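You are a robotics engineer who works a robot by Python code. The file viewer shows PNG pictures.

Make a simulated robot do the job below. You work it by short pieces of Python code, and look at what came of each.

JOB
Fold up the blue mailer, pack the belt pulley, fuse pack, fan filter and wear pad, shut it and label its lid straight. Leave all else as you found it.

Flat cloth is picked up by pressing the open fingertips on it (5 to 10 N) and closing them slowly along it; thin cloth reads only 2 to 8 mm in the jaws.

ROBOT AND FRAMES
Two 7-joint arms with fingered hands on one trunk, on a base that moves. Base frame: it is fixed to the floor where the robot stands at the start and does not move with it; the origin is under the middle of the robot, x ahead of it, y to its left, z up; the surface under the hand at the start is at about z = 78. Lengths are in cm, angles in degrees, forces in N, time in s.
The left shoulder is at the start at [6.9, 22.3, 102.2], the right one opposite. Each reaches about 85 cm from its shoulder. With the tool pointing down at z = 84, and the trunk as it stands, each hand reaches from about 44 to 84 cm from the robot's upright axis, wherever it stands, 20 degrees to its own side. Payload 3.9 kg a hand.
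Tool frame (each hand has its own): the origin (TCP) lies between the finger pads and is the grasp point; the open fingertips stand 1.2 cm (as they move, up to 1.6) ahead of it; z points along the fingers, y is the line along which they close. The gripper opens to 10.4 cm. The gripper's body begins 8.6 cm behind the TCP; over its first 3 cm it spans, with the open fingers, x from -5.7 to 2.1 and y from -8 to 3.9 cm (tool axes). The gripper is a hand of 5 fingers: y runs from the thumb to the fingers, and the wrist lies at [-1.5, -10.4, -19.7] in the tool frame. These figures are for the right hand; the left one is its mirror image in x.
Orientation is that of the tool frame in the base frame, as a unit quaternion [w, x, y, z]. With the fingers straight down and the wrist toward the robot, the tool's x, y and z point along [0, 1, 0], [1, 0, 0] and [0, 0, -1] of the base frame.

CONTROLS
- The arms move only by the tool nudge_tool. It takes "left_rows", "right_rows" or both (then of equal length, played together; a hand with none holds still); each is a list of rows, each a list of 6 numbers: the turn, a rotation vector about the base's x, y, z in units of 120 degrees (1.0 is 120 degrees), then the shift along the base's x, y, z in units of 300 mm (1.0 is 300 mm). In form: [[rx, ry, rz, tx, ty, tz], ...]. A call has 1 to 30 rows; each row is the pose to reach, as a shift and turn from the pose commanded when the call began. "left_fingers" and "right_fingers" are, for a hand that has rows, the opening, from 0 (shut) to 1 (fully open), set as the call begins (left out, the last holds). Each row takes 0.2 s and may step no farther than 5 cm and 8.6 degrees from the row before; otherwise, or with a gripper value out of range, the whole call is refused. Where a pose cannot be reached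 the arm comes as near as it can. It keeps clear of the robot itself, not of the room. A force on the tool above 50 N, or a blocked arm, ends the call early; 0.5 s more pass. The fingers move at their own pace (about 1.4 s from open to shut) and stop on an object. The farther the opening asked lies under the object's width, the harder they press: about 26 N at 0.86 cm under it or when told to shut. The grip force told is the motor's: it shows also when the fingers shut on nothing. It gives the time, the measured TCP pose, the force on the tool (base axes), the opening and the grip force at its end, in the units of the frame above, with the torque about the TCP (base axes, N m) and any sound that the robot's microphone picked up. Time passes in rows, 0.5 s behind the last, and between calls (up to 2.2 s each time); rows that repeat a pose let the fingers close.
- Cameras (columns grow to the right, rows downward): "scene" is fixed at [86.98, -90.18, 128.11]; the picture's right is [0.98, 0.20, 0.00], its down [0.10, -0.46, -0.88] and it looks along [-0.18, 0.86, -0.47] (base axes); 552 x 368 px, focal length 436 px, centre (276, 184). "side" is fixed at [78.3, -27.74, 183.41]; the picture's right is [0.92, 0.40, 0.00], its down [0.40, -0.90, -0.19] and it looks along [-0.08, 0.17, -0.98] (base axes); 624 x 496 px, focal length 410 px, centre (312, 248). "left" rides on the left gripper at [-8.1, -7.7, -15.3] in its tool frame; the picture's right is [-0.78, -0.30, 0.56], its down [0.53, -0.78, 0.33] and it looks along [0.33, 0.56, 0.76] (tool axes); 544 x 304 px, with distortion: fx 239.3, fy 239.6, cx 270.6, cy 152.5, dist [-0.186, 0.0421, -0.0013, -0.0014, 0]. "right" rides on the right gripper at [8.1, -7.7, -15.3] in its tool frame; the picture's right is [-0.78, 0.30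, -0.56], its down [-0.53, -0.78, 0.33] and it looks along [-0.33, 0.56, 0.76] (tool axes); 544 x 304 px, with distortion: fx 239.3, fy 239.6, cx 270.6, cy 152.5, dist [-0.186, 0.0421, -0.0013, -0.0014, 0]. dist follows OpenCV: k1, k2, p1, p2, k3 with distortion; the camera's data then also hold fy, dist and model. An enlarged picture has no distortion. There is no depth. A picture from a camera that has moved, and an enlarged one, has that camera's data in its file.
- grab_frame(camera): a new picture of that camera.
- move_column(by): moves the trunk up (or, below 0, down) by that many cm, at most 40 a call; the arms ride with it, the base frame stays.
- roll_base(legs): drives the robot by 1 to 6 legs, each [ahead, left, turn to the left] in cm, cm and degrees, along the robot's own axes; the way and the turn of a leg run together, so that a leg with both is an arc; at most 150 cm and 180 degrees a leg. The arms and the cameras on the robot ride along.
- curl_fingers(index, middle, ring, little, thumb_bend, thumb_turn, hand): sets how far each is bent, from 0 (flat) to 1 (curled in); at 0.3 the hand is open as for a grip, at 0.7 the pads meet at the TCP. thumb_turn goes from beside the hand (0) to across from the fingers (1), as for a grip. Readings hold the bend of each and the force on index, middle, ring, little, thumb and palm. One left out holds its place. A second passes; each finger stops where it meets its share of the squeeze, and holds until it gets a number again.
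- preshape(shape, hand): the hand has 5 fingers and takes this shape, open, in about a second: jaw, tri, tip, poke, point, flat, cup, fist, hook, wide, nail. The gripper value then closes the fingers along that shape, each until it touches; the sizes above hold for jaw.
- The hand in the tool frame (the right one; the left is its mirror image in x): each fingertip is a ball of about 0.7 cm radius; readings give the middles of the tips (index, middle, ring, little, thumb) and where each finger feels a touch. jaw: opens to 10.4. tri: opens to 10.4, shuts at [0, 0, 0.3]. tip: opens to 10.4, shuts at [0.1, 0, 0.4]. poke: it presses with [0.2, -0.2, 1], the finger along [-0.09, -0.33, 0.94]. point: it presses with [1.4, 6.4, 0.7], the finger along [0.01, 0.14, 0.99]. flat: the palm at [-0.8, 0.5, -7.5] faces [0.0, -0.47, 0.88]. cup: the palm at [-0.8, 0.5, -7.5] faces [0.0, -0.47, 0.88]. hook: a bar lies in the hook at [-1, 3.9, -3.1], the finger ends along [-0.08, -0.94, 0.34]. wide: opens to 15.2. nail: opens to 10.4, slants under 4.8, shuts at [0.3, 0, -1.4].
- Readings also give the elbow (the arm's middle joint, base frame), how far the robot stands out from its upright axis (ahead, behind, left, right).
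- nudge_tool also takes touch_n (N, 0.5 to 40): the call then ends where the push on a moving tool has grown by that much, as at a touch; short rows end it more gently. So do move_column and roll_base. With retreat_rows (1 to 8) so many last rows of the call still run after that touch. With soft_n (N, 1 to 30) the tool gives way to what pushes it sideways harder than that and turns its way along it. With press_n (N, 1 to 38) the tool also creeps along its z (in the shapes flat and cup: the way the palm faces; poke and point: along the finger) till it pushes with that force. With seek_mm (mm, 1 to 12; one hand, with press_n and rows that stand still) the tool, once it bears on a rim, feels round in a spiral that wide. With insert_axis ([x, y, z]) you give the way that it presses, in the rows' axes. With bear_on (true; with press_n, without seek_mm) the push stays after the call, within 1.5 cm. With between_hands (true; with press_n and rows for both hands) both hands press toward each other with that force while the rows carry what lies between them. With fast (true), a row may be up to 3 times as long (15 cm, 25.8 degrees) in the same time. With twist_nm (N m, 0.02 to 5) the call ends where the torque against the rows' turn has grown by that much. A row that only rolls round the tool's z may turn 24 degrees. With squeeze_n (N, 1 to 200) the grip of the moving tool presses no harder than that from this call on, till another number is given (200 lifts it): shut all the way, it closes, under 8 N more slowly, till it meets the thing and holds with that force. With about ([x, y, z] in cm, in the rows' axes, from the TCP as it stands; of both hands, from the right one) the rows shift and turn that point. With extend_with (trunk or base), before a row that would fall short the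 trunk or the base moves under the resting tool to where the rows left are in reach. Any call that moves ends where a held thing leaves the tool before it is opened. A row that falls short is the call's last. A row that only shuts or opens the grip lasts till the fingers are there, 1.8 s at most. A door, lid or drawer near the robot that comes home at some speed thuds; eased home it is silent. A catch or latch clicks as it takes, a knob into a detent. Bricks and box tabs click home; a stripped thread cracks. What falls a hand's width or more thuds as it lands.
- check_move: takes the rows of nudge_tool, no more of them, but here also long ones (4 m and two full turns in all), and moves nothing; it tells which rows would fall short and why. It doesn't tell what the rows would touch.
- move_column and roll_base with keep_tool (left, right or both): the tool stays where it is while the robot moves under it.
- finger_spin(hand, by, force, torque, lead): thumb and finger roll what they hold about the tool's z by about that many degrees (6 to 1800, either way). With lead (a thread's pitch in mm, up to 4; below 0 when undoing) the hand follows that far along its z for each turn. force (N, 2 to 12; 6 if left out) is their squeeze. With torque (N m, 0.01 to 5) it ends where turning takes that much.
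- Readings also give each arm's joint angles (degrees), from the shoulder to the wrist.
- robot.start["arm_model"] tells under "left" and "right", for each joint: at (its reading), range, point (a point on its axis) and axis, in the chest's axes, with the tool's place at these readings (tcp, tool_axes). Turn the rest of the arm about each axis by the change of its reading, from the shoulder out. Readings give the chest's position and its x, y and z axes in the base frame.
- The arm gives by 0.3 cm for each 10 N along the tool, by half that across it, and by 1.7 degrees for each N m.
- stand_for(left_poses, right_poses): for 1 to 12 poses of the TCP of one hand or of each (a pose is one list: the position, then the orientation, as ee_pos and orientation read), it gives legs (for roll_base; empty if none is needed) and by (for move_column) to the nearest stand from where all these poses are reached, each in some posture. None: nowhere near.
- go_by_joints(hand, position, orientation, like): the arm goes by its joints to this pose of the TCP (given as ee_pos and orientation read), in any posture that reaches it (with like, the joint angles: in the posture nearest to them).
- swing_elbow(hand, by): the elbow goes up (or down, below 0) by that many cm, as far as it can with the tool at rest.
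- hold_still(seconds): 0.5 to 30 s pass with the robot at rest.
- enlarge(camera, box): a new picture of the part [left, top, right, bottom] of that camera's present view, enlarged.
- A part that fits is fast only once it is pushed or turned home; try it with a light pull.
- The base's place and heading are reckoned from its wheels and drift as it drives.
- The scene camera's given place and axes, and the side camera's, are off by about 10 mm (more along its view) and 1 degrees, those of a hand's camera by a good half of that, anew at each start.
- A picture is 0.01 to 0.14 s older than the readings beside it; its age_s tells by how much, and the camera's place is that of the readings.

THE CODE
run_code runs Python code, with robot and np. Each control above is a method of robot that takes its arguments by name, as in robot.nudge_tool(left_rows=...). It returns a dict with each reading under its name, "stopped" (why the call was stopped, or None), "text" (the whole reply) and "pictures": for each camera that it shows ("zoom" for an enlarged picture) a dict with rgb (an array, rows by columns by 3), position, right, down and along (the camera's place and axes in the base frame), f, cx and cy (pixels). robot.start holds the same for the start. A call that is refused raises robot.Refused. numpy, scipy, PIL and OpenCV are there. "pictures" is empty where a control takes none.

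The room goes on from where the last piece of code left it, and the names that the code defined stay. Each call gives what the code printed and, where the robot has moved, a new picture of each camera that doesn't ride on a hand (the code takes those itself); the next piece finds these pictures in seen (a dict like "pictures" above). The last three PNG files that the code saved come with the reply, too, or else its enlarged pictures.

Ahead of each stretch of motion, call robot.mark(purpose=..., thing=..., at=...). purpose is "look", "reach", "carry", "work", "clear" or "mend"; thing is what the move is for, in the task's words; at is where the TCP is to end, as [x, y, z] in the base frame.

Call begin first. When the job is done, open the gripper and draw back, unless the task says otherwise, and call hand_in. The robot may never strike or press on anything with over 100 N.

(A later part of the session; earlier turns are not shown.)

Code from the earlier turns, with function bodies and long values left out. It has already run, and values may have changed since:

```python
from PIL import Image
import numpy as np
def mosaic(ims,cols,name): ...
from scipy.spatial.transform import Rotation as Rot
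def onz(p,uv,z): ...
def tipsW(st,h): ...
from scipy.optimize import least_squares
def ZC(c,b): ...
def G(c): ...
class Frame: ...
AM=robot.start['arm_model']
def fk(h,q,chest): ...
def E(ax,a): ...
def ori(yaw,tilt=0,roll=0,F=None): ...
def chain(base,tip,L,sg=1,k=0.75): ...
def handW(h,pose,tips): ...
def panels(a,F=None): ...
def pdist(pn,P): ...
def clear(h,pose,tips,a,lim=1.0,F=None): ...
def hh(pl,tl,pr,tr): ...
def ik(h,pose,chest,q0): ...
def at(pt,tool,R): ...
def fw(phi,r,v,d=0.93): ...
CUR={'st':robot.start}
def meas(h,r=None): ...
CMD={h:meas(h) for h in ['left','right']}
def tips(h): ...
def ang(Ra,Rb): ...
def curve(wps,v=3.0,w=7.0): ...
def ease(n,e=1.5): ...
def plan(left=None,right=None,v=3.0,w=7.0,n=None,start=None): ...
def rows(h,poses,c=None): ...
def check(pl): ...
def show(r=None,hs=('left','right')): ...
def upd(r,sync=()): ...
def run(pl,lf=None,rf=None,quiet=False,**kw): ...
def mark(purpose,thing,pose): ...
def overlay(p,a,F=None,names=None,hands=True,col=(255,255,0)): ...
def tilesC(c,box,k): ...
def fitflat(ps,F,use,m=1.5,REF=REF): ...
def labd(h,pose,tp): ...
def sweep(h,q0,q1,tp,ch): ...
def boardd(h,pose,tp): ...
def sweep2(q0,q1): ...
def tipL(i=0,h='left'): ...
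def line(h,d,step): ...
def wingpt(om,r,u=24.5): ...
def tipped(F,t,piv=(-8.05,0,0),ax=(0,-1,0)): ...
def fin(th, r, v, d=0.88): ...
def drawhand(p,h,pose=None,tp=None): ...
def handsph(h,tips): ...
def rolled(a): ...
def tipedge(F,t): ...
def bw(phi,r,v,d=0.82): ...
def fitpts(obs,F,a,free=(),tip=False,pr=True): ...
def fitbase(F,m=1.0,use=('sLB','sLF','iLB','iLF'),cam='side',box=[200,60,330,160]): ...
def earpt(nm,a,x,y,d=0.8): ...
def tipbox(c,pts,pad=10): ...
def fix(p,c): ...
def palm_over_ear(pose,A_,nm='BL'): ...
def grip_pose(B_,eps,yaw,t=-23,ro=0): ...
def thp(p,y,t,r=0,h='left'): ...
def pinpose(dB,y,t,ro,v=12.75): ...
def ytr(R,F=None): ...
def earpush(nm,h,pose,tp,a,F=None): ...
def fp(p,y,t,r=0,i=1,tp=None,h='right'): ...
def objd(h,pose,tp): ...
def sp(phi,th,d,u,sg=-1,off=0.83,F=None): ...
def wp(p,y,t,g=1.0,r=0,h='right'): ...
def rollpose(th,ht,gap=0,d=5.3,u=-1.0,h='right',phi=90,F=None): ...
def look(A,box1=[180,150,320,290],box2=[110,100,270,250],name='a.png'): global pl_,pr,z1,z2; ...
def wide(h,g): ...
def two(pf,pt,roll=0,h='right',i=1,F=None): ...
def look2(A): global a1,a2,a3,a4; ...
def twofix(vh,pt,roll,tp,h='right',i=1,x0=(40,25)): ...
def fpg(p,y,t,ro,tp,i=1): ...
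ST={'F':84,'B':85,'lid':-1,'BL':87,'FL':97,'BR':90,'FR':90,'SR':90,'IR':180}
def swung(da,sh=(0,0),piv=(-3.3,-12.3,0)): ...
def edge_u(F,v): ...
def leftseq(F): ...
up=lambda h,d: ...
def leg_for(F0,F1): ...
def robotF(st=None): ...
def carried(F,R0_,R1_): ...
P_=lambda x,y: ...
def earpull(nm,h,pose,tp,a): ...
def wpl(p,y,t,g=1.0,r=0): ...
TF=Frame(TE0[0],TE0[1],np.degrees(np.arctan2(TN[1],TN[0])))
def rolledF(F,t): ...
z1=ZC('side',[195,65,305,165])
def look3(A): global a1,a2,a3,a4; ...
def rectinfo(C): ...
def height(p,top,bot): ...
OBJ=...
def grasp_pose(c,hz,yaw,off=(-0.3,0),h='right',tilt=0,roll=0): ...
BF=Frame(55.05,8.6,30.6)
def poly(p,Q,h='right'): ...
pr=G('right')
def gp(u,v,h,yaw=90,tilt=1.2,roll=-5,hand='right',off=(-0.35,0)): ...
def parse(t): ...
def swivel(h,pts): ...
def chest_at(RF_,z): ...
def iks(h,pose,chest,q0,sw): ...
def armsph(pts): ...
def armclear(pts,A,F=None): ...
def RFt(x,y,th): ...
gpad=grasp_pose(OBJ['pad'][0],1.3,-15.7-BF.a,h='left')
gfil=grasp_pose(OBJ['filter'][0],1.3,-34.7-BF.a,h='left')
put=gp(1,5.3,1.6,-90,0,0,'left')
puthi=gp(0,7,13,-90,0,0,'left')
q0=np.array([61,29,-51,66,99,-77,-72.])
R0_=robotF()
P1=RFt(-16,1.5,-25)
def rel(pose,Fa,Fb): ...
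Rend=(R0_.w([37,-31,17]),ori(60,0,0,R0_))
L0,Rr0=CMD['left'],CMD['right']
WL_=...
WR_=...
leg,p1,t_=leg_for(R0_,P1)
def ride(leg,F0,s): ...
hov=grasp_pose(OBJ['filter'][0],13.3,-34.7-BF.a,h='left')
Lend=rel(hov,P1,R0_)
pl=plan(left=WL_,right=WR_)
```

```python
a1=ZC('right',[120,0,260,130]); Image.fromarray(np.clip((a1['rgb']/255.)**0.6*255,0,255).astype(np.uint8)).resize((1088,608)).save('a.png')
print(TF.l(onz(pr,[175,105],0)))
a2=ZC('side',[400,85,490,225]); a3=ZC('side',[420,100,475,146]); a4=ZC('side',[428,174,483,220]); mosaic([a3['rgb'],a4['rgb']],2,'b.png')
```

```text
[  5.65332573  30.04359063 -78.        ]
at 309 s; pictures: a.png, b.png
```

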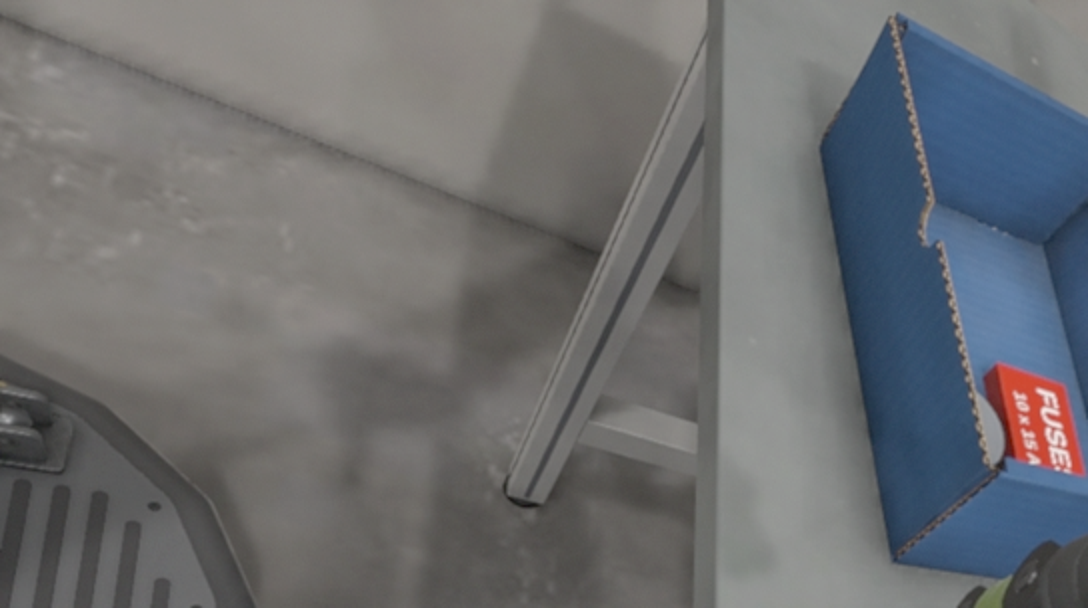

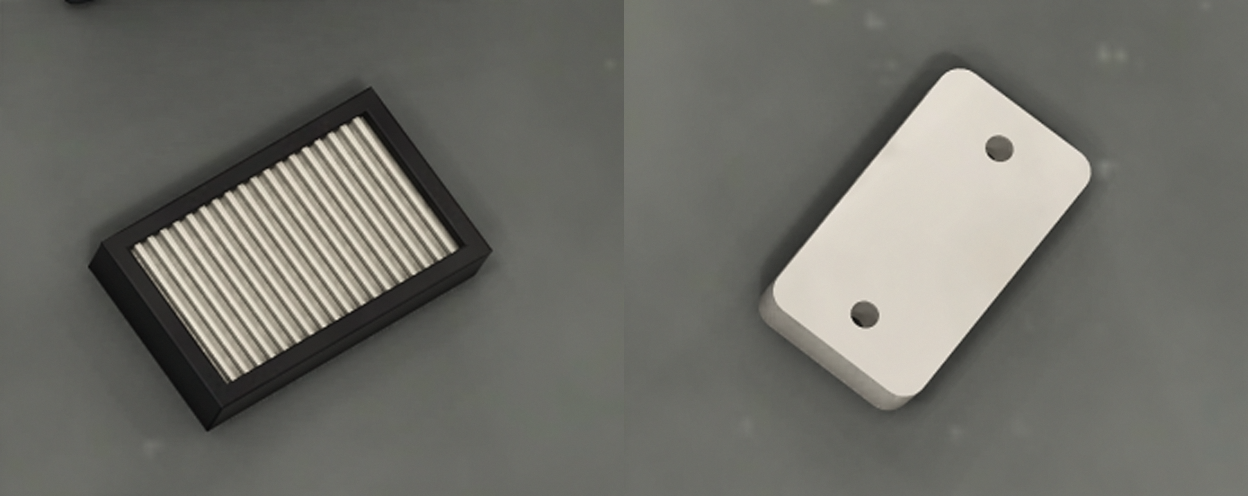

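```python
FIL=np.array([onz(a3,uv,79.3) for uv in [(102,243),(372,86),(492,250),(219,406)]]); print(FIL.mean(0),np.linalg.norm(FIL-np.roll(FIL,1,0),axis=1))
mark('reach','fan filter',hov)
r=robot.roll_base(legs=[[float(x) for x in leg]]); upd(r,('left','right')); show(r)
print(r['robot x, y, heading'],TF.l(robotF().o),robotF().a-TF.a,r['chest position'])
pl_=G('left'); s1=ZC('side',[330,30,520,180]); s2=ZC('scene',[280,30,420,150]); pr=G('right')
mosaic([poly(pl_,FIL,'left'),poly(s1,FIL,'left'),poly(s2,FIL,'left'),overlay(pr,ST)],2,'a.png')
```

```text
[88.14324753 39.73808501 79.3       ] [5.27073963 8.44365008 5.37251372 8.42478868]
t 311.6 stopped: None {}
  left tcp(box) [43.88  8.59 13.11] err [0. 0. 0.] 0.0 F(box) [-0.7 -0.  -0.1] ff [0.0, 0.0, 0.0, 0.1, 0.1, 0.0] open 4.65 q [75, 48, -48, 57, 84, -73, -34]
  right tcp(box) [-15.85 -37.76  17.  ] err [0. 0. 0.] 0.0 F(box) [ 0.3  0.4 -0.4] ff [0.0, 0.0, 0.1, 0.1, 0.0, 0.0] open 9.19 q [50, 88, -37, 120, 111, -65, -31]
[24.0, 0.19, -1.0] [-16.56134822   1.59455392   0.        ] -25.33935808868558 [24.06, -0.31, 111.83]
at 312 s; pictures: scene, side, a.png
```

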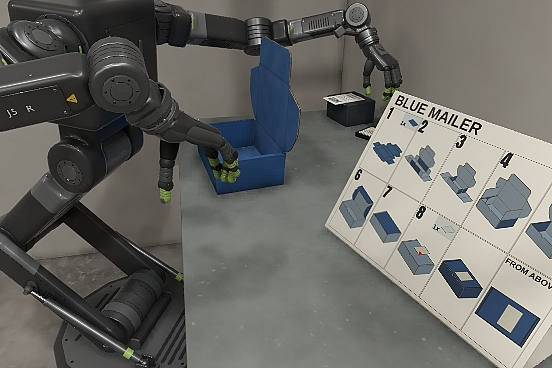

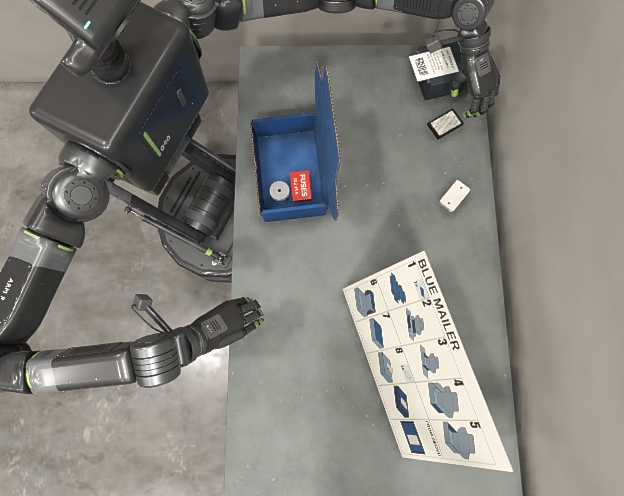

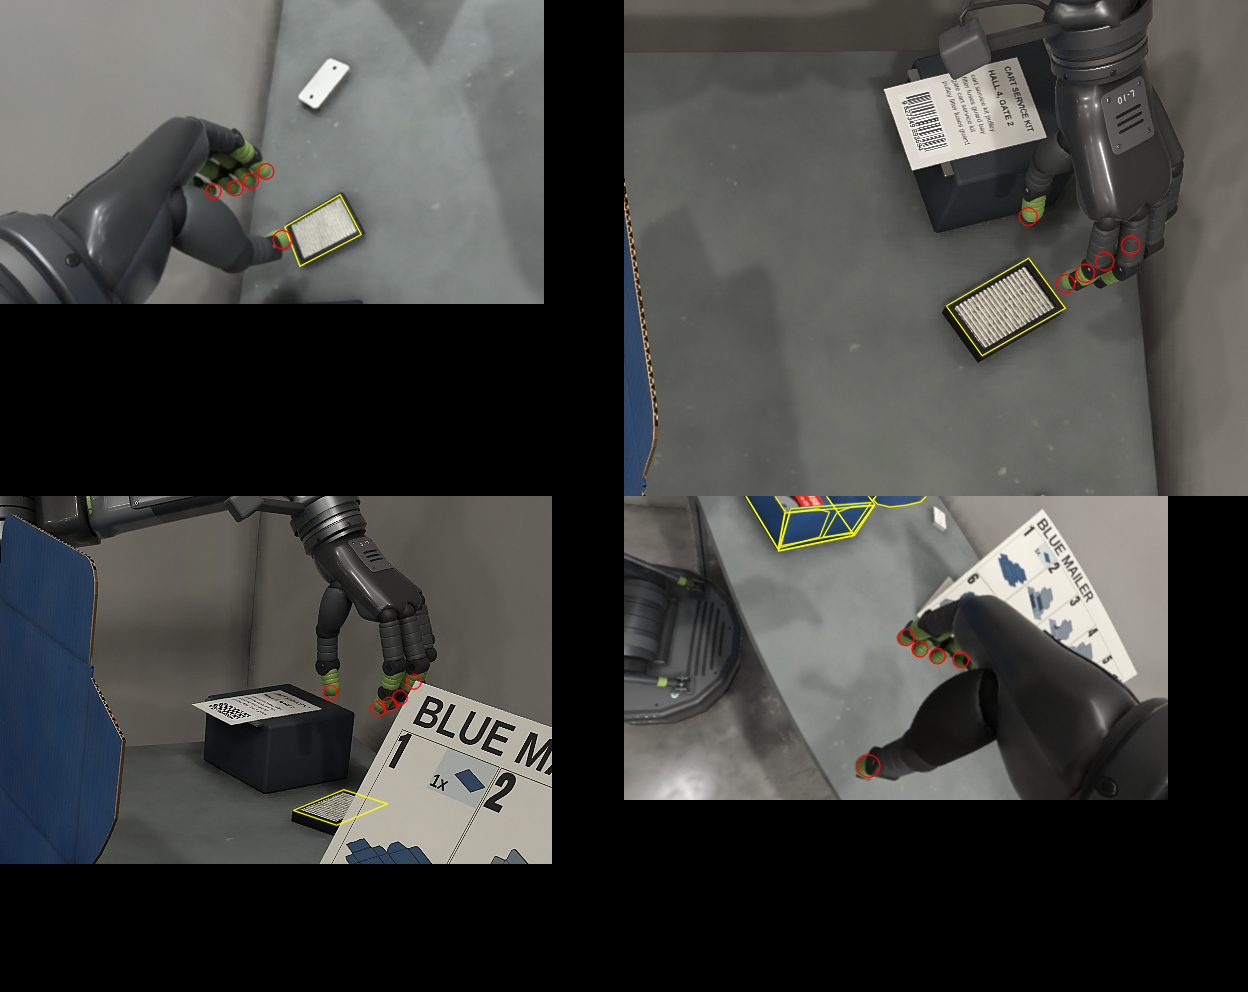

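```python
a1=ZC('left',[255,175,395,285]); a2=ZC('left',[270,45,380,125]); mosaic([poly(a1,FIL,'left'),a2['rgb']],2,'a.png')
DSP=np.array([onz(s1,uv,z) for uv,z in [((937-624,231),78),((1048-624,205),78),((923-624,180),85.4),((906-624,56),85.4)]]); print([TF.l(x).round(1) for x in DSP])
g_=grasp_pose(FIL.mean(0),1.3,-34.7-BF.a,h='left'); print(((DSP-g_[0])@g_[1]).round(1))
```

```text
[array([53.2, 19. ,  0. ]), array([62.9, 21.5,  0. ]), array([50.1, 19. ,  7.4]), array([49.2, 30.3,  7.4])]
[[  0.   -9.2   1.3]
 [  9.6  -6.4   1.3]
 [ -2.6 -10.8  -6.1]
 [  2.5 -21.   -6.1]]
at 312 s; pictures: a.png
```

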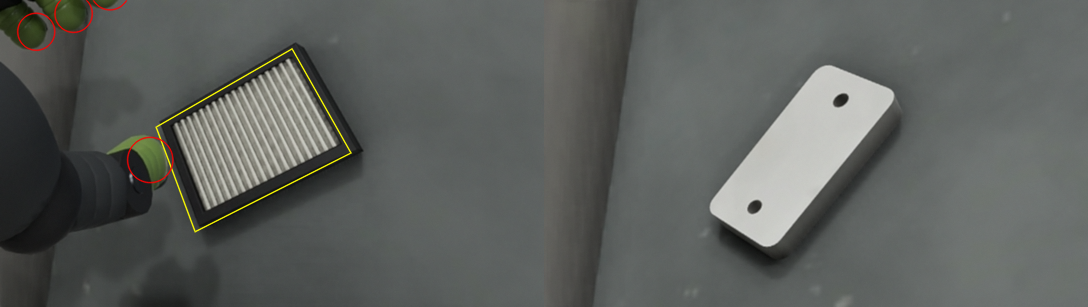

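```python
F2=np.array([onz(a1,uv,79.3) for uv in [(159,123),(297,42),(352,146),(197,226)]]); print(F2.mean(0),np.linalg.norm(F2-np.roll(F2,1,0),axis=1))
PAD2=np.array([onz(a2,np.array(uv)-[544,0],79.1) for uv in [(841,100),(755,206)]]); PAD1=np.array([onz(a4,np.array(uv)-[624,0],79.1) for uv in [(999,148),(864,314)]]); print(PAD2.mean(0),PAD1.mean(0))
c=F2.mean(0); d=(FIL[1]-FIL[0])+(FIL[2]-FIL[3]); yawf=np.degrees(np.arctan2(d[1],d[0]))-90-BF.a; print(yawf)
gf=lambda hz: grasp_pose(c,hz,yawf,off=(-0.35,0),h='left')
pl=plan(left=[gf(7),gf(3)+(2.0,),gf(1.6)+(1.0,)],v=2.5)
check(pl)
mark('reach','fan filter',gf(1.3))
r=run(pl,lf=0.52)
pl_=G('left'); s1=ZC('side',[390,80,490,160]); mosaic([poly(pl_,F2,'left'),poly(s1,F2,'left')],2,'a.png'); print(tipsW(CUR['st'],'left')[:,2]-78, (tipsW(CUR['st'],'left')-c)@gf(1)[1])
```

```text
[88.11588946 39.43615797 79.3       ] [5.28514272 8.54347958 5.20810308 8.42568626]
[97.76092279 20.5688713  79.1       ] [97.88776286 21.15491163 79.1       ]
-64.95298193039622
check: every row is in reach
left fingertips at the last pose, as now bent (base frame): [[89.9, 37.0, 79.3], [90.9, 38.4, 79.3], [91.8, 39.8, 79.7], [92.8, 41.0, 80.9], [85.2, 41.0, 79.4]]
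  >> left joints allow a turn about the tool's z of: [20.0, -140.0]
t 314.3 stopped: None {}
  left tcp(box) [43.78  9.73  1.85] err [-0.06  0.17  0.25] 0.2 F(box) [-0.2  0.   0.2] ff [0.0, 0.0, 0.1, 0.0, 0.0, 0.0] open 7.86 q [63, 46, -46, 53, 84, -62, -41]
[1.41321459 1.47623446 1.74907603 3.26190213 1.54540853] [[-0.93285648  4.39138503 -0.11321459]
 [ 0.73689913  4.46449255 -0.17623446]
 [ 2.31632178  4.51723325 -0.44907603]
 [ 3.83336324  4.66870067 -1.96190213]
 [-0.33513064 -5.08762592 -0.24540853]]
at 314 s; pictures: scene, side, a.png
```

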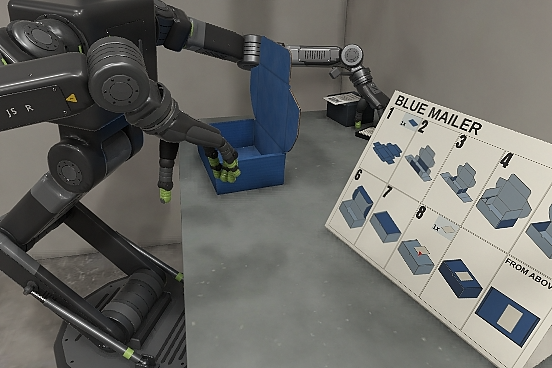

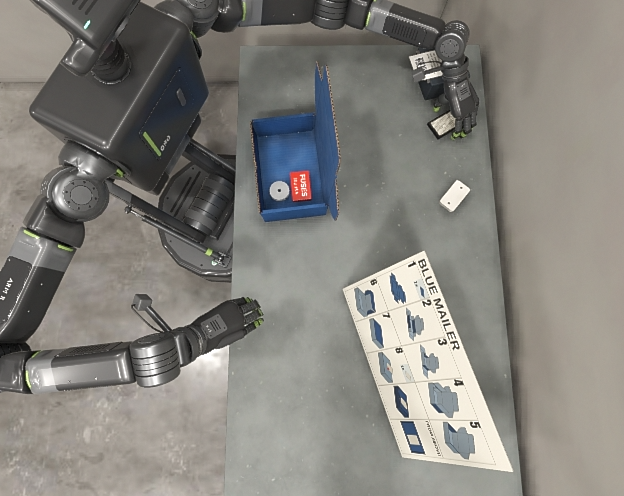

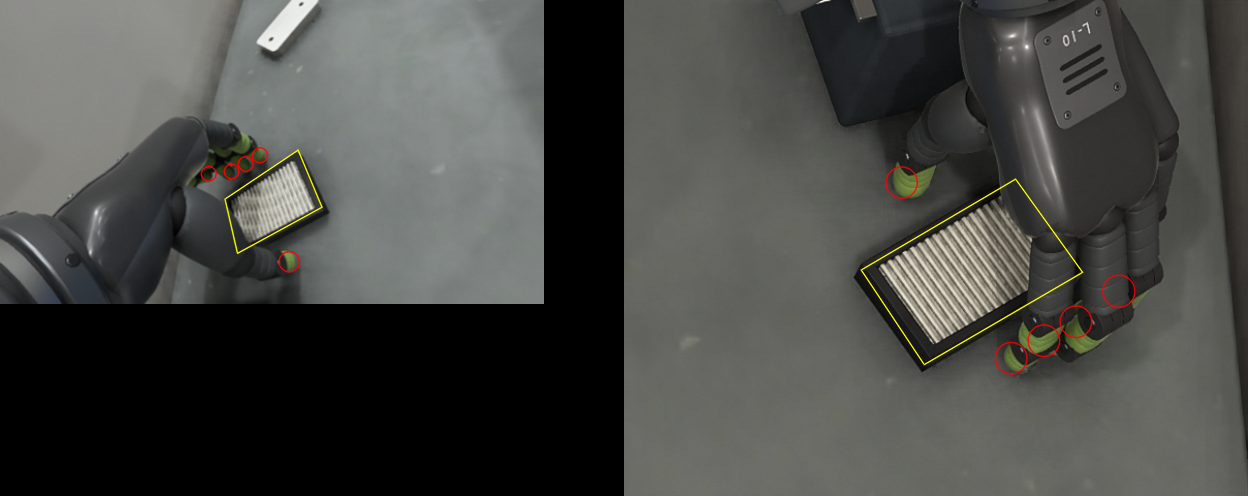

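```python
CMD['left']=meas('left')
t=gf(1.3); m=CMD['left']
pl={'left':[(m[0]+(t[0]-m[0])*s,t[1]) for s in (0.6,1,1,1)]}
r=run(pl,lf=0.2,squeeze_n=12)
print(r['left_fingertips'],r['left_touch'],r['left_finger_force'])
pl_=G('left'); s1=ZC('side',[390,80,490,160]); mosaic([poly(pl_,F2,'left'),poly(s1,F2,'left')],2,'a.png')
```

```text
>> left_mean force: [0.24, -0.23, 0.08] | left_touch: [[-0.64, 2.71, 0.43], [1.12, 2.7, 0.4], [2.73, 2.64, 0.12], -, [-0.09, -2.69, 0.34]] | right_mean force: [0.0, 0.01, -0.24] | left joints allow a turn about the tool's z of: [20.0, -140.0]
t 315.5 stopped: None {}
  left tcp(box) [43.9   9.54  1.11] err [ 0.06 -0.02 -0.19] 0.2 F(box) [-0.3  0.2  0.4] ff [5.5, 3.1, 2.1, 0.0, 10.7, 0.0] open 4.86 q [63, 45, -46, 52, 84, -61, -42]
[[-0.6, 3.15, 0.43], [1.1, 3.19, 0.36], [2.72, 3.09, 0.13], [4.26, 2.86, -1.16], [-0.08, -3.16, 0.27]] [[-0.64, 2.71, 0.43], [1.12, 2.7, 0.4], [2.73, 2.64, 0.12], None, [-0.09, -2.69, 0.34]] 12.4
at 316 s; pictures: scene, side, a.png
```

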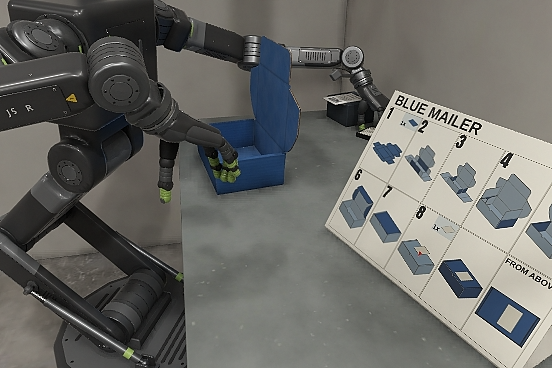

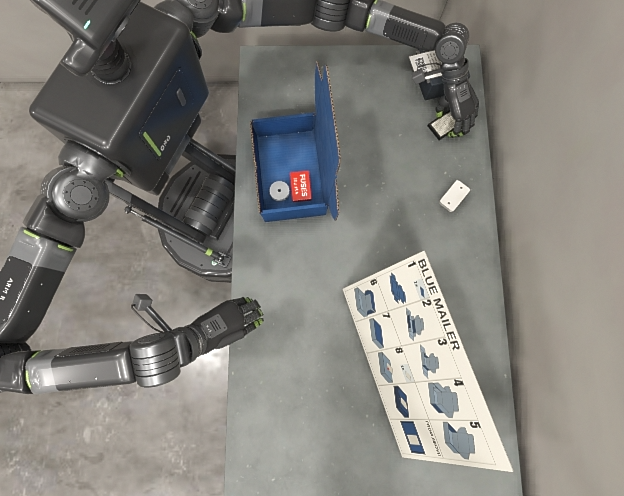

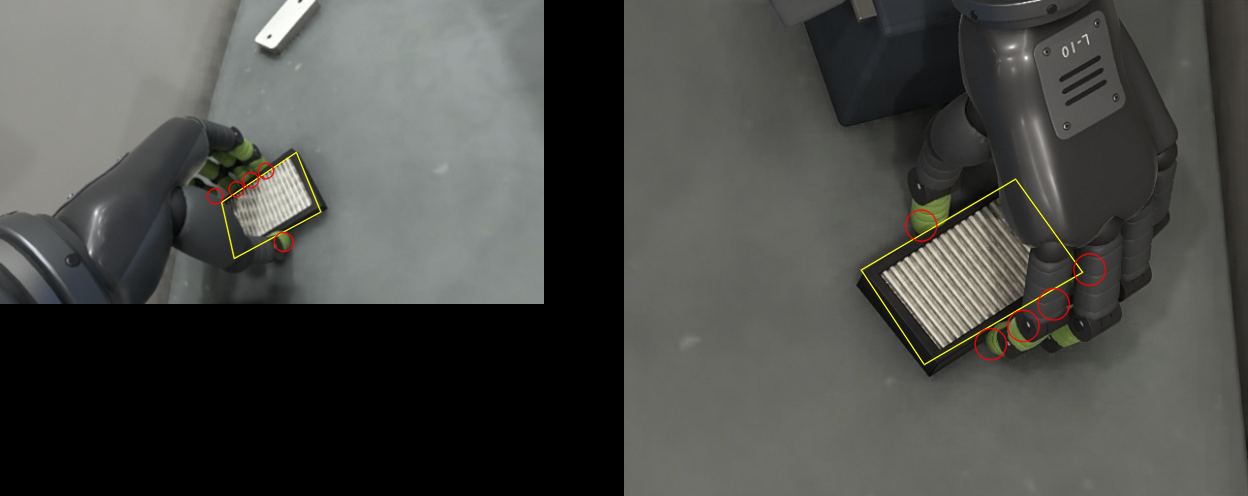

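```python
CMD['left']=meas('left'); R0_=robotF(); W1=RFt(-24,-1,-4); tp=tips('left'); L0=CMD['left']
Lup=(R0_.w([54,40,13]),ori(-45,0,0,R0_))
pl=plan(left=[(L0[0]+[0,0,2.0],L0[1],1.2),(L0[0]+R0_.R@[-2.5,-0.5,9],L0[1]),Lup])
for p in pl['left']: print(TF.l(p[0]).round(1),labd('left',p,tp),clear('left',p,tp,ST,5))
check(pl)
leg,_,_=leg_for(R0_,W1); print(leg)
for s in np.linspace(0,1,5):
    Fs=ride(leg,R0_,s); a=rel(Lup,R0_,Fs); b=rel(CMD['right'],R0_,Fs)
    q,e,pts=iks('left',a,chest_at(Fs,111.7),q0,62)
    print(TF.l(a[0]).round(1),labd('left',a,tp),armclear(pts,ST),TF.l(b[0]).round(1),clear('right',b,tips('right'),ST,8),boardd('right',b,tips('right')))
gl=lambda u,v,h,yaw=-90,tilt=0,roll=0: gp(u,v,h,yaw,tilt,roll,'left')
WC=[gl(9,29.5,13,-68),gl(2,20,12.8,-82),gl(0.4,10,12,-89),gl(0.6,5.8,8,-90),gl(1,5.2,4.5)+(2.0,),gl(1,5.2,2.2)+(1.2,)]
pl2=plan(left=WC,start={'left':a}); q=q0
for p in pl2['left']:
    q,e,pts=iks('left',p,chest_at(W1,111.7),q,70); print(BF.l(p[0]).round(1),clear('left',p,tp,ST,3),armclear(pts,ST),round(e,1),q.round().astype(int).tolist())
```

```text
[57.8 10.7  1.3] 5.0 {'table': ('index3', 0.25)}
[57.8 10.7  2.6] 4.9 {'table': ('index3', 1.47)}
[57.5 10.8  4.7] 5.2 {'table': ('index3', 3.57)}
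[56.5 11.   7.9] 5.3 {}
[55.1 11.4 10.4] 5.8 {}
[53.1 12.5 11.8] 5.3 {}
[50.4 14.  12.8] 4.8 {}
[49.4 14.6 13. ] 4.8 {}
check: every row is in reach
left fingertips at the last pose, as now bent (base frame): [[80.4, 36.5, 90.6], [81.6, 37.7, 90.6], [82.7, 38.9, 90.9], [83.6, 40.1, 92.2], [76.3, 41.4, 90.7]]
[-6.57874247 -4.42919851 21.33935809]
[49.4 14.6 13. ] 4.8 (15.0, 'WL') [  3.6 -42.8  17. ] {} 25.7
[45.9 20.3 13. ] 4.7 (18.0, 'WL') [  5.7 -41.1  17. ] {} 23.4
[42.  25.7 13. ] 4.9 (20.2, 'WL') [  7.6 -39.3  17. ] {} 21.4
[37.5 30.6 13. ] 7.6 (22.9, 'WL') [  9.3 -37.2  17. ] {} 19.6
[32.7 35.1 13. ] 12.9 (25.3, 'WL') [ 10.9 -35.   17. ] {} 18.2
[20.6 36.2 13. ] {} (24.9, 'WL') 0.0 [63, 65, -45, 82, 96, -73, -37]
[17.7 35.2 13. ] {} (23.7, 'WL') 0.0 [56, 67, -39, 89, 96, -73, -34]
[15. 34. 13.] {} (22.6, 'WL') 0.0 [50, 69, -33, 96, 96, -73, -33]
[12.5 32.6 13. ] {} (21.4, 'WL') 0.0 [44, 70, -28, 102, 96, -73, -31]
[10.2 30.9 13. ] {} (20.1, 'WL') 0.0 [40, 70, -25, 108, 96, -74, -30]
[ 8.3 29.  13. ] {} (18.7, 'WL') 0.0 [39, 70, -24, 112, 96, -74, -28]
[ 6.5 26.8 13. ] {'WL': ('middle1', 2.54)} (17.2, 'WL') 0.0 [40, 69, -26, 116, 96, -74, -27]
[ 4.7 24.5 12.9] {'WL': ('ring1', 1.03)} (15.7, 'WL') 0.0 [42, 68, -29, 119, 95, -74, -26]
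[ 3.  22.1 12.9] {'WL': ('little1', 0.58)} (14.2, 'WL') 0.0 [46, 67, -33, 122, 95, -73, -24]
[ 1.5 19.7 12.8] {'WL': ('little1', 1.81)} (12.9, 'WL') 0.0 [50, 65, -38, 125, 94, -73, -21]
[ 0.6 17.  12.7] {'WL': ('little1', 2.87)} (11.5, 'WL') 0.0 [55, 61, -45, 126, 92, -72, -19]
[ 0.2 14.  12.5] {} (9.9, 'WL') 0.0 [60, 57, -51, 126, 90, -72, -16]
[ 0.1 11.1 12.2] {} (8.3, 'tuck') 0.0 [64, 52, -56, 124, 88, -71, -13]
[ 0.   8.6 11.3] {'SL': ('thumb3', 2.28), 'IL': ('thumb3', 2.19)} (6.3, 'tuck') 0.0 [66, 48, -60, 123, 85, -70, -11]
[0.1 6.3 9. ] {'FL': ('thumb3', 2.63), 'BL': ('thumb3', 2.67), 'SL': ('thumb3', 2.12), 'IL': ('thumb3', 1.56)} (4.6, 'tuck') 0.0 [65, 44, -64, 120, 81, -68, -11]
[0.4 5.5 6.9] {'FL': ('thumb2', 2.18), 'BL': ('thumb2', 2.08), 'lid': ('palm', 2.73), 'WL': ('wrist', 2.97), 'SL': ('thumb2', 1.73), 'IL': ('thumb2', 1.1)} (3.5, 'WL') 0.0 [64, 43, -65, 118, 78, -66, -12]
[0.6 5.2 5. ] {'B': ('little2', 2.57), 'FL': ('thumb2', 2.03), 'BL': ('thumb2', 1.69), 'lid': ('palm', 2.36), 'tuck': ('wrist', 2.81), 'WL': ('wrist', 1.91), 'SL': ('thumb2', 1.83), 'IL': ('thumb2', 1.19)} (2.4, 'WL') 0.0 [62, 42, -66, 117, 76, -64, -13]
[0.7 5.2 3.6] {'base': ('index3', 2.24), 'B': ('little1', 2.39), 'FL': ('thumb2', 1.85), 'BL': ('thumb2', 1.56), 'lid': ('palm', 2.23), 'tuck': ('wrist', 2.76), 'WL': ('wrist', 1.49), 'SL': ('thumb1', 1.49), 'IL': ('thumb1', 0.86), 'table': ('index3', 2.5)} (2.0, 'WL') 0.0 [60, 42, -67, 116, 75, -63, -14]
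[0.7 5.2 2.5] {'base': ('index3', 1.13), 'B': ('little1', 2.29), 'FL': ('thumb1', 1.56), 'BL': ('thumb1', 1.28), 'lid': ('palm', 2.15), 'tuck': ('wrist', 2.9), 'WL': ('wrist', 1.34), 'SL': ('thumb1', 1.44), 'IL': ('thumb1', 0.79), 'table': ('index3', 1.39)} (1.8, 'WL') 0.0 [59, 42, -67, 115, 74, -62, -15]
[0.7 5.2 2.2] {'base': ('index3', 0.85), 'B': ('little1', 2.27), 'FL': ('thumb1', 1.52), 'BL': ('thumb1', 1.21), 'lid': ('palm', 2.12), 'tuck': ('wrist', 2.95), 'WL': ('wrist', 1.32), 'SL': ('thumb1', 1.44), 'IL': ('thumb1', 0.79), 'table': ('index3', 1.11)} (1.8, 'WL') 0.0 [59, 42, -67, 115, 74, -62, -15]
at 316 s; pictures: scene, side
```

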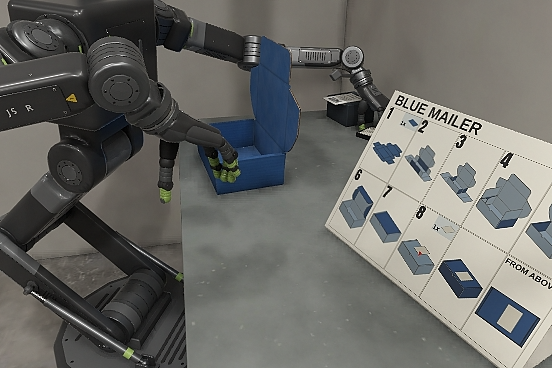

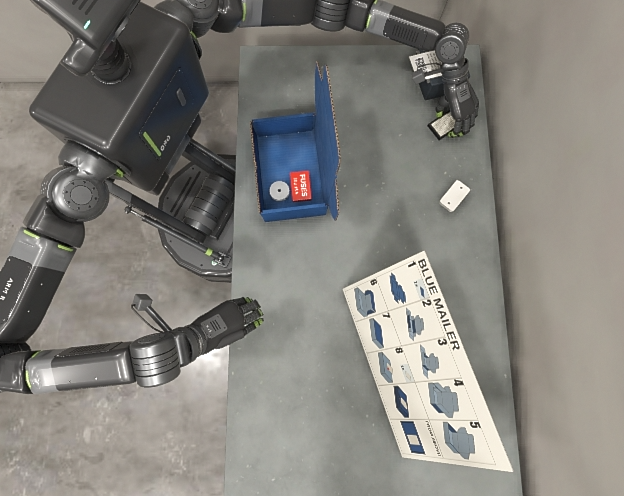

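```python
mark('carry','fan filter',gl(0.5,5.0,1.4))
r=run(pl)
if not r['stopped']:
    r=robot.roll_base(legs=[[float(x) for x in leg]]); upd(r,('left','right')); show(r)
print(TF.l(robotF().o),robotF().a-TF.a)
look(ST,[230,20,400,240],[170,20,330,210])
```

```text
>> left_touch: [[-0.74, 2.69, 0.34], [1.06, 2.58, 0.43], [2.73, 2.63, -0.01], -, [-0.05, -2.66, 0.3]] | left joints allow a turn about the tool's z of: [70.0, -220.0]
t 317.8 stopped: None {}
  left tcp(box) [35.84 14.53 13.08] err [-0.11  0.18  0.08] 0.3 F(box) [-0.4 -1.2 -0.4] ff [6.0, 4.2, 1.9, 0.0, 12.0, 0.0] open 4.81 q [62, 64, -42, 79, 95, -74, -38]
  >> left_touch: [[-0.65, 2.74, 0.4], [1.01, 2.67, 0.46], [2.75, 2.59, 0.03], -, [0.09, -2.68, 0.35]]
t 319.7 stopped: None {}
  left tcp(box) [21.24 37.19 13.1 ] err [0. 0. 0.] 0.0 F(box) [-0.5 -0.1  0.1] ff [5.8, 4.1, 2.0, 0.0, 11.8, 0.1] open 4.8 q [62, 64, -42, 79, 95, -74, -37]
  right tcp(box) [ -7.68 -30.55  17.02] err [0. 0. 0.] 0.0 F(box) [ 1.2 -0.4 -0.1] ff [0.0, 0.1, 0.0, 0.1, 0.0, 0.0] open 9.19 q [50, 88, -37, 120, 111, -65, -31]
[-23.76508294  -1.44681191   0.        ] -3.7393580886855773
at 320 s; pictures: scene, side, a.png
```

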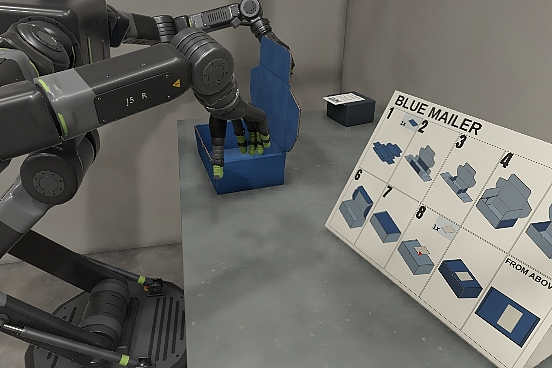

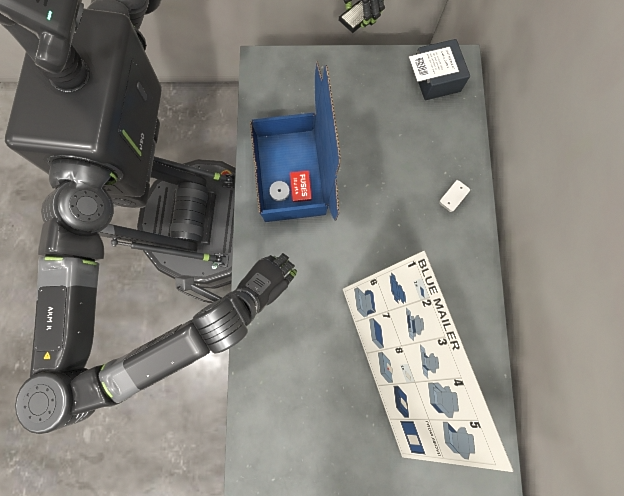

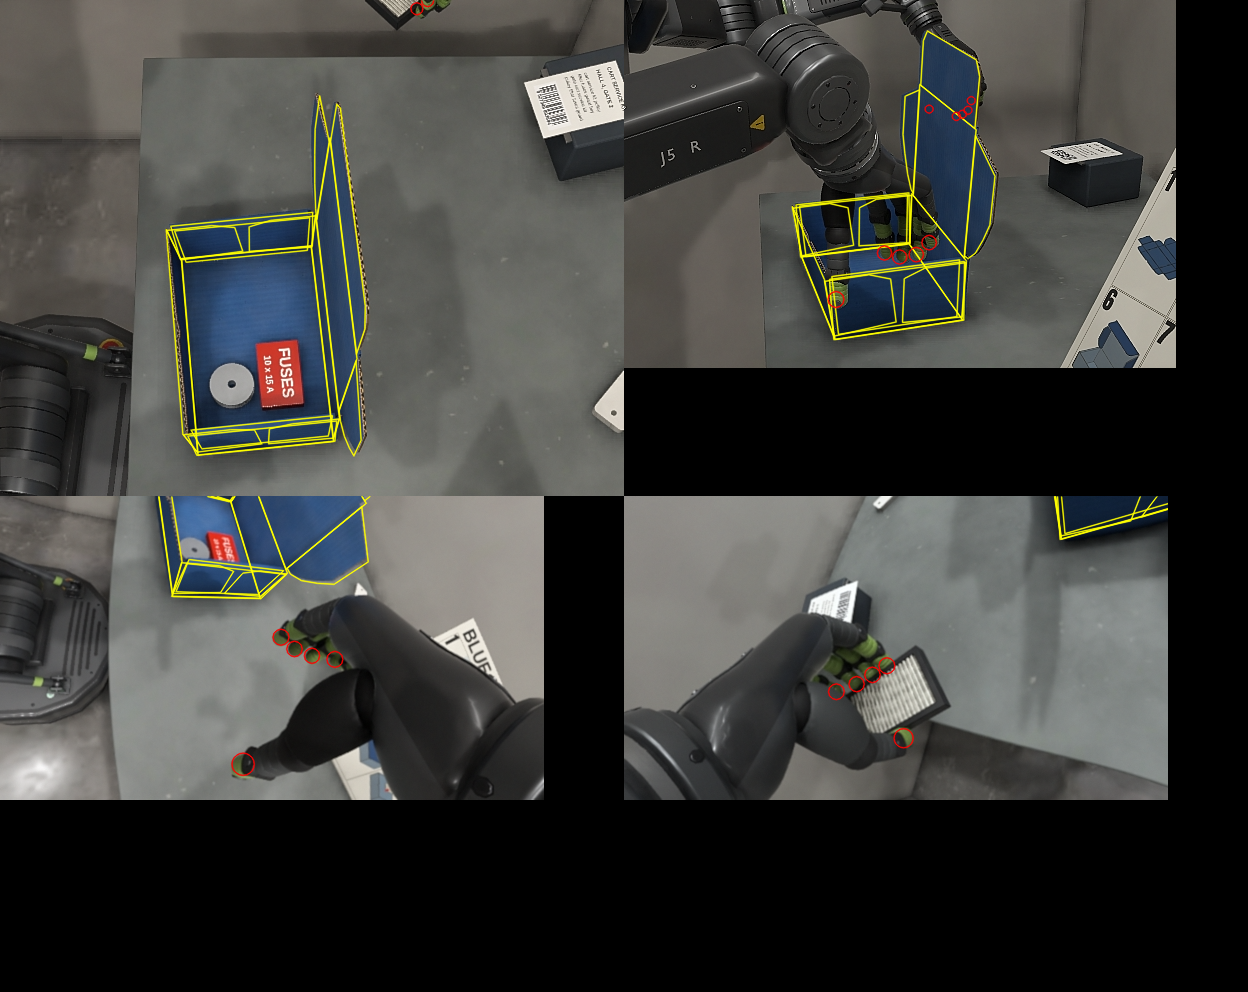

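```python
print([BF.l(onz(z1,uv,79.7)).round(2) for uv in [(256,343),(297,340),(304,402),(262,406)]])
WC=[gl(8,32.5,13,-68),gl(-0.5,22,12.8,-82),gl(-0.7,10,12.3,-89),gl(0.1,5.4,8,-90),gl(0.5,5.0,4.5)+(2.0,),gl(0.5,5.0,2.2)+(1.2,)]
pl=plan(left=WC)
print(min(min([v[1] for k,v in clear('left',p,tp,ST,9).items() if k in('WL','lid','tuck')] or [9]) for p in pl['left']))
ck=check(pl)
if 'every row is in reach' in ck['text']:
    r=run(pl)
    if not r['stopped']: r=run({'left':[gl(0.5,5.0,h) for h in (1.95,1.7,1.5,1.35,1.25)]},touch_n=2.5)
look(ST,[230,70,360,230],[170,60,330,210])
```

```text
[array([ 0.15, -0.05,  1.7 ]), array([ 5.05, -0.19,  1.7 ]), array([ 5.08, -7.98,  1.7 ]), array([ 0.12, -7.94,  1.7 ])]
1.82
check: every row is in reach
left fingertips at the last pose, as now bent (base frame): [[53.7, 9.9, 79.7], [55.2, 10.7, 79.7], [56.6, 11.7, 80.1], [57.6, 12.6, 81.3], [51.0, 15.7, 79.8]]
  >> left_touch: [[-0.57, 2.77, 0.35], [1.02, 2.54, 0.44], [2.69, 2.59, -0.05], -, [0.08, -2.67, 0.27]] | left joints allow a turn about the tool's z of: [180.0, -90.0]
t 324.8 stopped: None {}
  left tcp(box) [0.03 4.93 2.14] err [-0.12 -0.07 -0.06] 0.3 F(box) [ 1.  -0.  -0.2] ff [5.9, 4.1, 1.5, 0.0, 11.4, 0.1] open 4.79 q [52, 40, -59, 116, 71, -68, -16]
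  >> left_touch: [[-0.63, 2.66, 0.39], [1.18, 2.73, 0.45], [2.69, 2.6, -0.02], -, [0.17, -2.73, 0.34]] | left joints allow a turn about the tool's z of: [180.0, -90.0] | stopped in row 5 (left hand): the force on the tool changed by as much as was asked; the commanded pose now lies on the row's line, as far along as the tool got
t 326.2 stopped: stopped in row 5 (left hand): the force on the tool changed by as much as was asked; the commanded pose now lies on the row's line, as far along as the tool got {}
  left tcp(box) [0.12 5.09 1.56] err [0. 0. 0.] 0.0 F(box) [-0.7  0.   0. ] ff [5.5, 4.6, 2.1, 0.1, 12.3, 0.0] open 4.76 q [51, 40, -59, 116, 70, -67, -17]
at 326 s; pictures: scene, side, a.png
```

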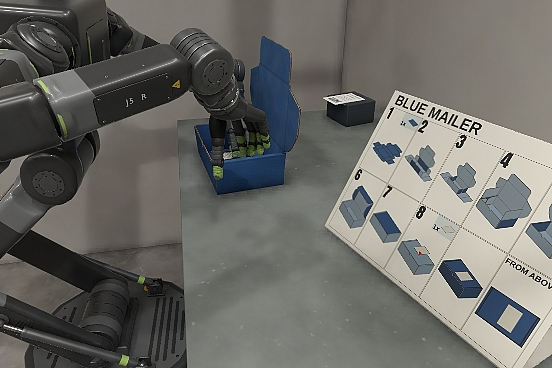

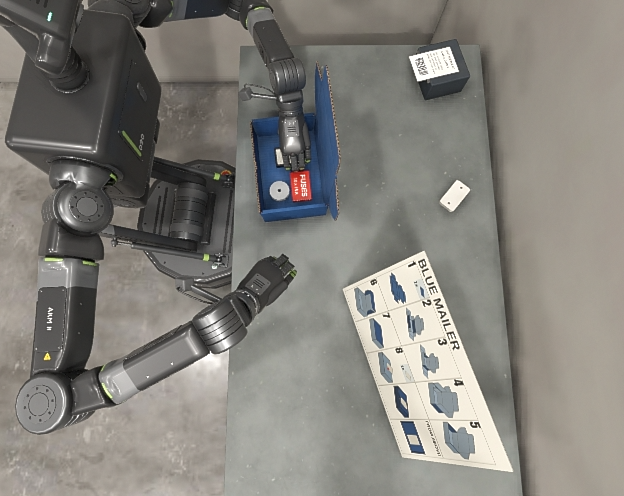

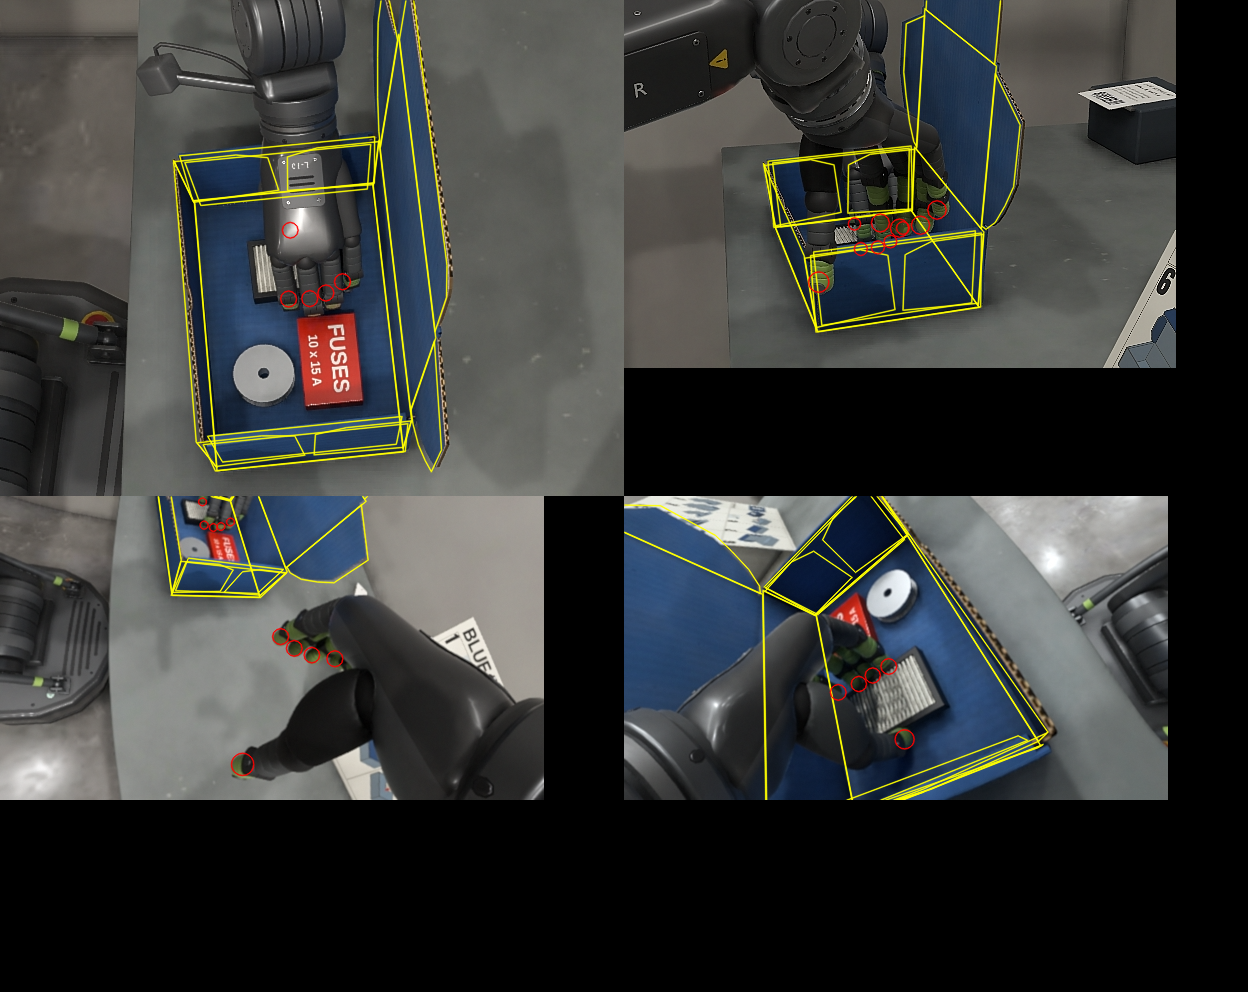

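```python
R0_=robotF()
for st_ in [(-13,1.5,-30),(-13,2,-36),(-14,3.5,-30),(-12,1,-25)]:
    P2=RFt(*st_); o=f'{st_} leg {np.hypot(st_[0]-5,st_[1]-29):.1f}'
    for sw in (60,80,100,120):
        q,e,pts=iks('left',gpad,chest_at(P2,111.7),q0,sw); o+=f' | sw{sw} q4 {q[3]:.0f} ez {pts[3][2]:.0f} {armclear(pts,ST)}'
    print(o)
P2=RFt(-13,2,-34)
leg,_,_=leg_for(R0_,P2); print(leg)
Lr=(R0_.w([54,38,14]),ori(-30,0,0,R0_)); tp=wide('left',0.42)
for s in np.linspace(0,1,5):
    Fs=ride(leg,R0_,s); a=rel(Lr,R0_,Fs); b=rel(CMD['right'],R0_,Fs)
    q,e,pts=iks('left',a,chest_at(Fs,111.7),q0,62)
    print(TF.l(Fs.o).round(1),TF.l(a[0]).round(1),labd('left',a,tp),armclear(pts,ST),pts[3][2].round(),TF.l(b[0]).round(1),boardd('right',b,tips('right')))
L0=CMD['left']=meas('left')
WC=[(L0[0]+[0,0,1.0],L0[1],0.7),gl(0.3,5.1,5)+(2.0,),gl(-0.3,5.6,9.5),gl(-0.9,10,12.8,-88),gl(-0.8,22,13.5,-78),gl(8,33,14,-58),Lr]
pl=plan(left=WC)
for p in pl['left']: print(BF.l(p[0]).round(1),clear('left',p,tp,ST,2))
check(pl);
```

```text
(-13, 1.5, -30) leg 32.9 | sw60 q4 61 ez 98 (-0.6, 'WL') | sw80 q4 61 ez 102 (2.6, 'WL') | sw100 q4 61 ez 107 (5.6, 'WL') | sw120 q4 61 ez 112 (5.6, 'tuck')
(-13, 2, -36) leg 32.4 | sw60 q4 68 ez 97 (-0.3, 'WL') | sw80 q4 68 ez 102 (3.0, 'WL') | sw100 q4 68 ez 108 (5.9, 'WL') | sw120 q4 68 ez 113 (5.9, 'tuck')
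(-14, 3.5, -30) leg 31.8 | sw60 q4 54 ez 99 (-0.3, 'WL') | sw80 q4 54 ez 103 (2.6, 'WL') | sw100 q4 54 ez 107 (5.2, 'WL') | sw120 q4 53 ez 111 (5.5, 'tuck')
(-12, 1, -25) leg 32.8 | sw60 q4 57 ez 98 (-0.5, 'WL') | sw80 q4 57 ez 103 (2.5, 'WL') | sw100 q4 57 ez 107 (5.3, 'WL') | sw120 q4 57 ez 111 (5.5, 'tuck')
[  9.18814673   6.8212269  -30.26064191]
[-23.8  -1.4   0. ] [32.6 33.  14. ] 12.2 (22.0, 'WL') 102.0 [ 10.9 -34.7  17. ] 18.3
[-21.3  -0.1   0. ] [39.1 26.6 14. ] 6.1 (19.2, 'WL') 102.0 [  8.7 -37.6  17. ] 20.3
[-18.6   1.    0. ] [44.8 19.5 14. ] 5.4 (16.6, 'WL') 102.0 [  6.2 -40.2  17. ] 22.8
[-15.8   1.7   0. ] [49.4 11.7 14. ] 6.7 (14.4, 'WL') 102.0 [  3.3 -42.4  17. ] 25.8
[-13.   2.   0.] [53.   3.3 14. ] 13.1 (8.9, 'WL') 102.0 [  0.2 -44.2  17. ] 29.1
[0.1 5.1 1.6] {'base': ('middle3', -0.07), 'FL': ('thumb1', 1.66), 'BL': ('thumb1', 1.65), 'WL': ('wrist', 1.85), 'SL': ('thumb1', 1.84), 'IL': ('thumb1', 1.19), 'table': ('middle3', 0.19)}
[0.1 5.1 2.4] {'base': ('middle3', 0.73), 'FL': ('thumb1', 1.7), 'BL': ('thumb1', 1.72), 'WL': ('wrist', 1.91), 'SL': ('thumb1', 1.84), 'IL': ('thumb1', 1.19), 'table': ('middle3', 0.99)}
[0.  5.1 4.1] {'FL': ('thumb2', 1.78), 'BL': ('thumb2', 1.78), 'SL': ('thumb2', 1.97), 'IL': ('thumb2', 1.32)}
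[-0.2  5.2  6.8] {'FL': ('thumb3', 1.95), 'SL': ('thumb2', 1.85), 'IL': ('thumb2', 1.21)}
[-0.7  5.6  9.6] {'IL': ('thumb3', 1.61)}
[-1.1  7.7 11.8] {}
[-1.3 10.5 12.9] {}
[-1.7 13.4 13.1] {}
[-2.  16.5 13.3] {}
[-1.9 19.6 13.4] {}
[-1.  22.2 13.5] {}
[ 0.6 24.6 13.7] {}
[ 2.5 27.1 13.8] {}
[ 4.5 29.5 13.9] {}
[ 6.5 31.7 14. ] {}
[ 8.3 33.3 14. ] {}
[10.6 34.3 14. ] {}
[13.5 34.8 14. ] {}
[16.7 34.9 14. ] {}
[20.1 34.6 14. ] {}
[21.3 34.4 14. ] {}
check: every row is in reach
left fingertips at the last pose, as now bent (base frame): [[59.0, 47.8, 91.6], [59.3, 49.6, 91.6], [59.4, 51.0, 92.0], [59.4, 52.6, 93.2], [52.8, 49.5, 91.7]]
at 326 s; pictures: scene, side
```

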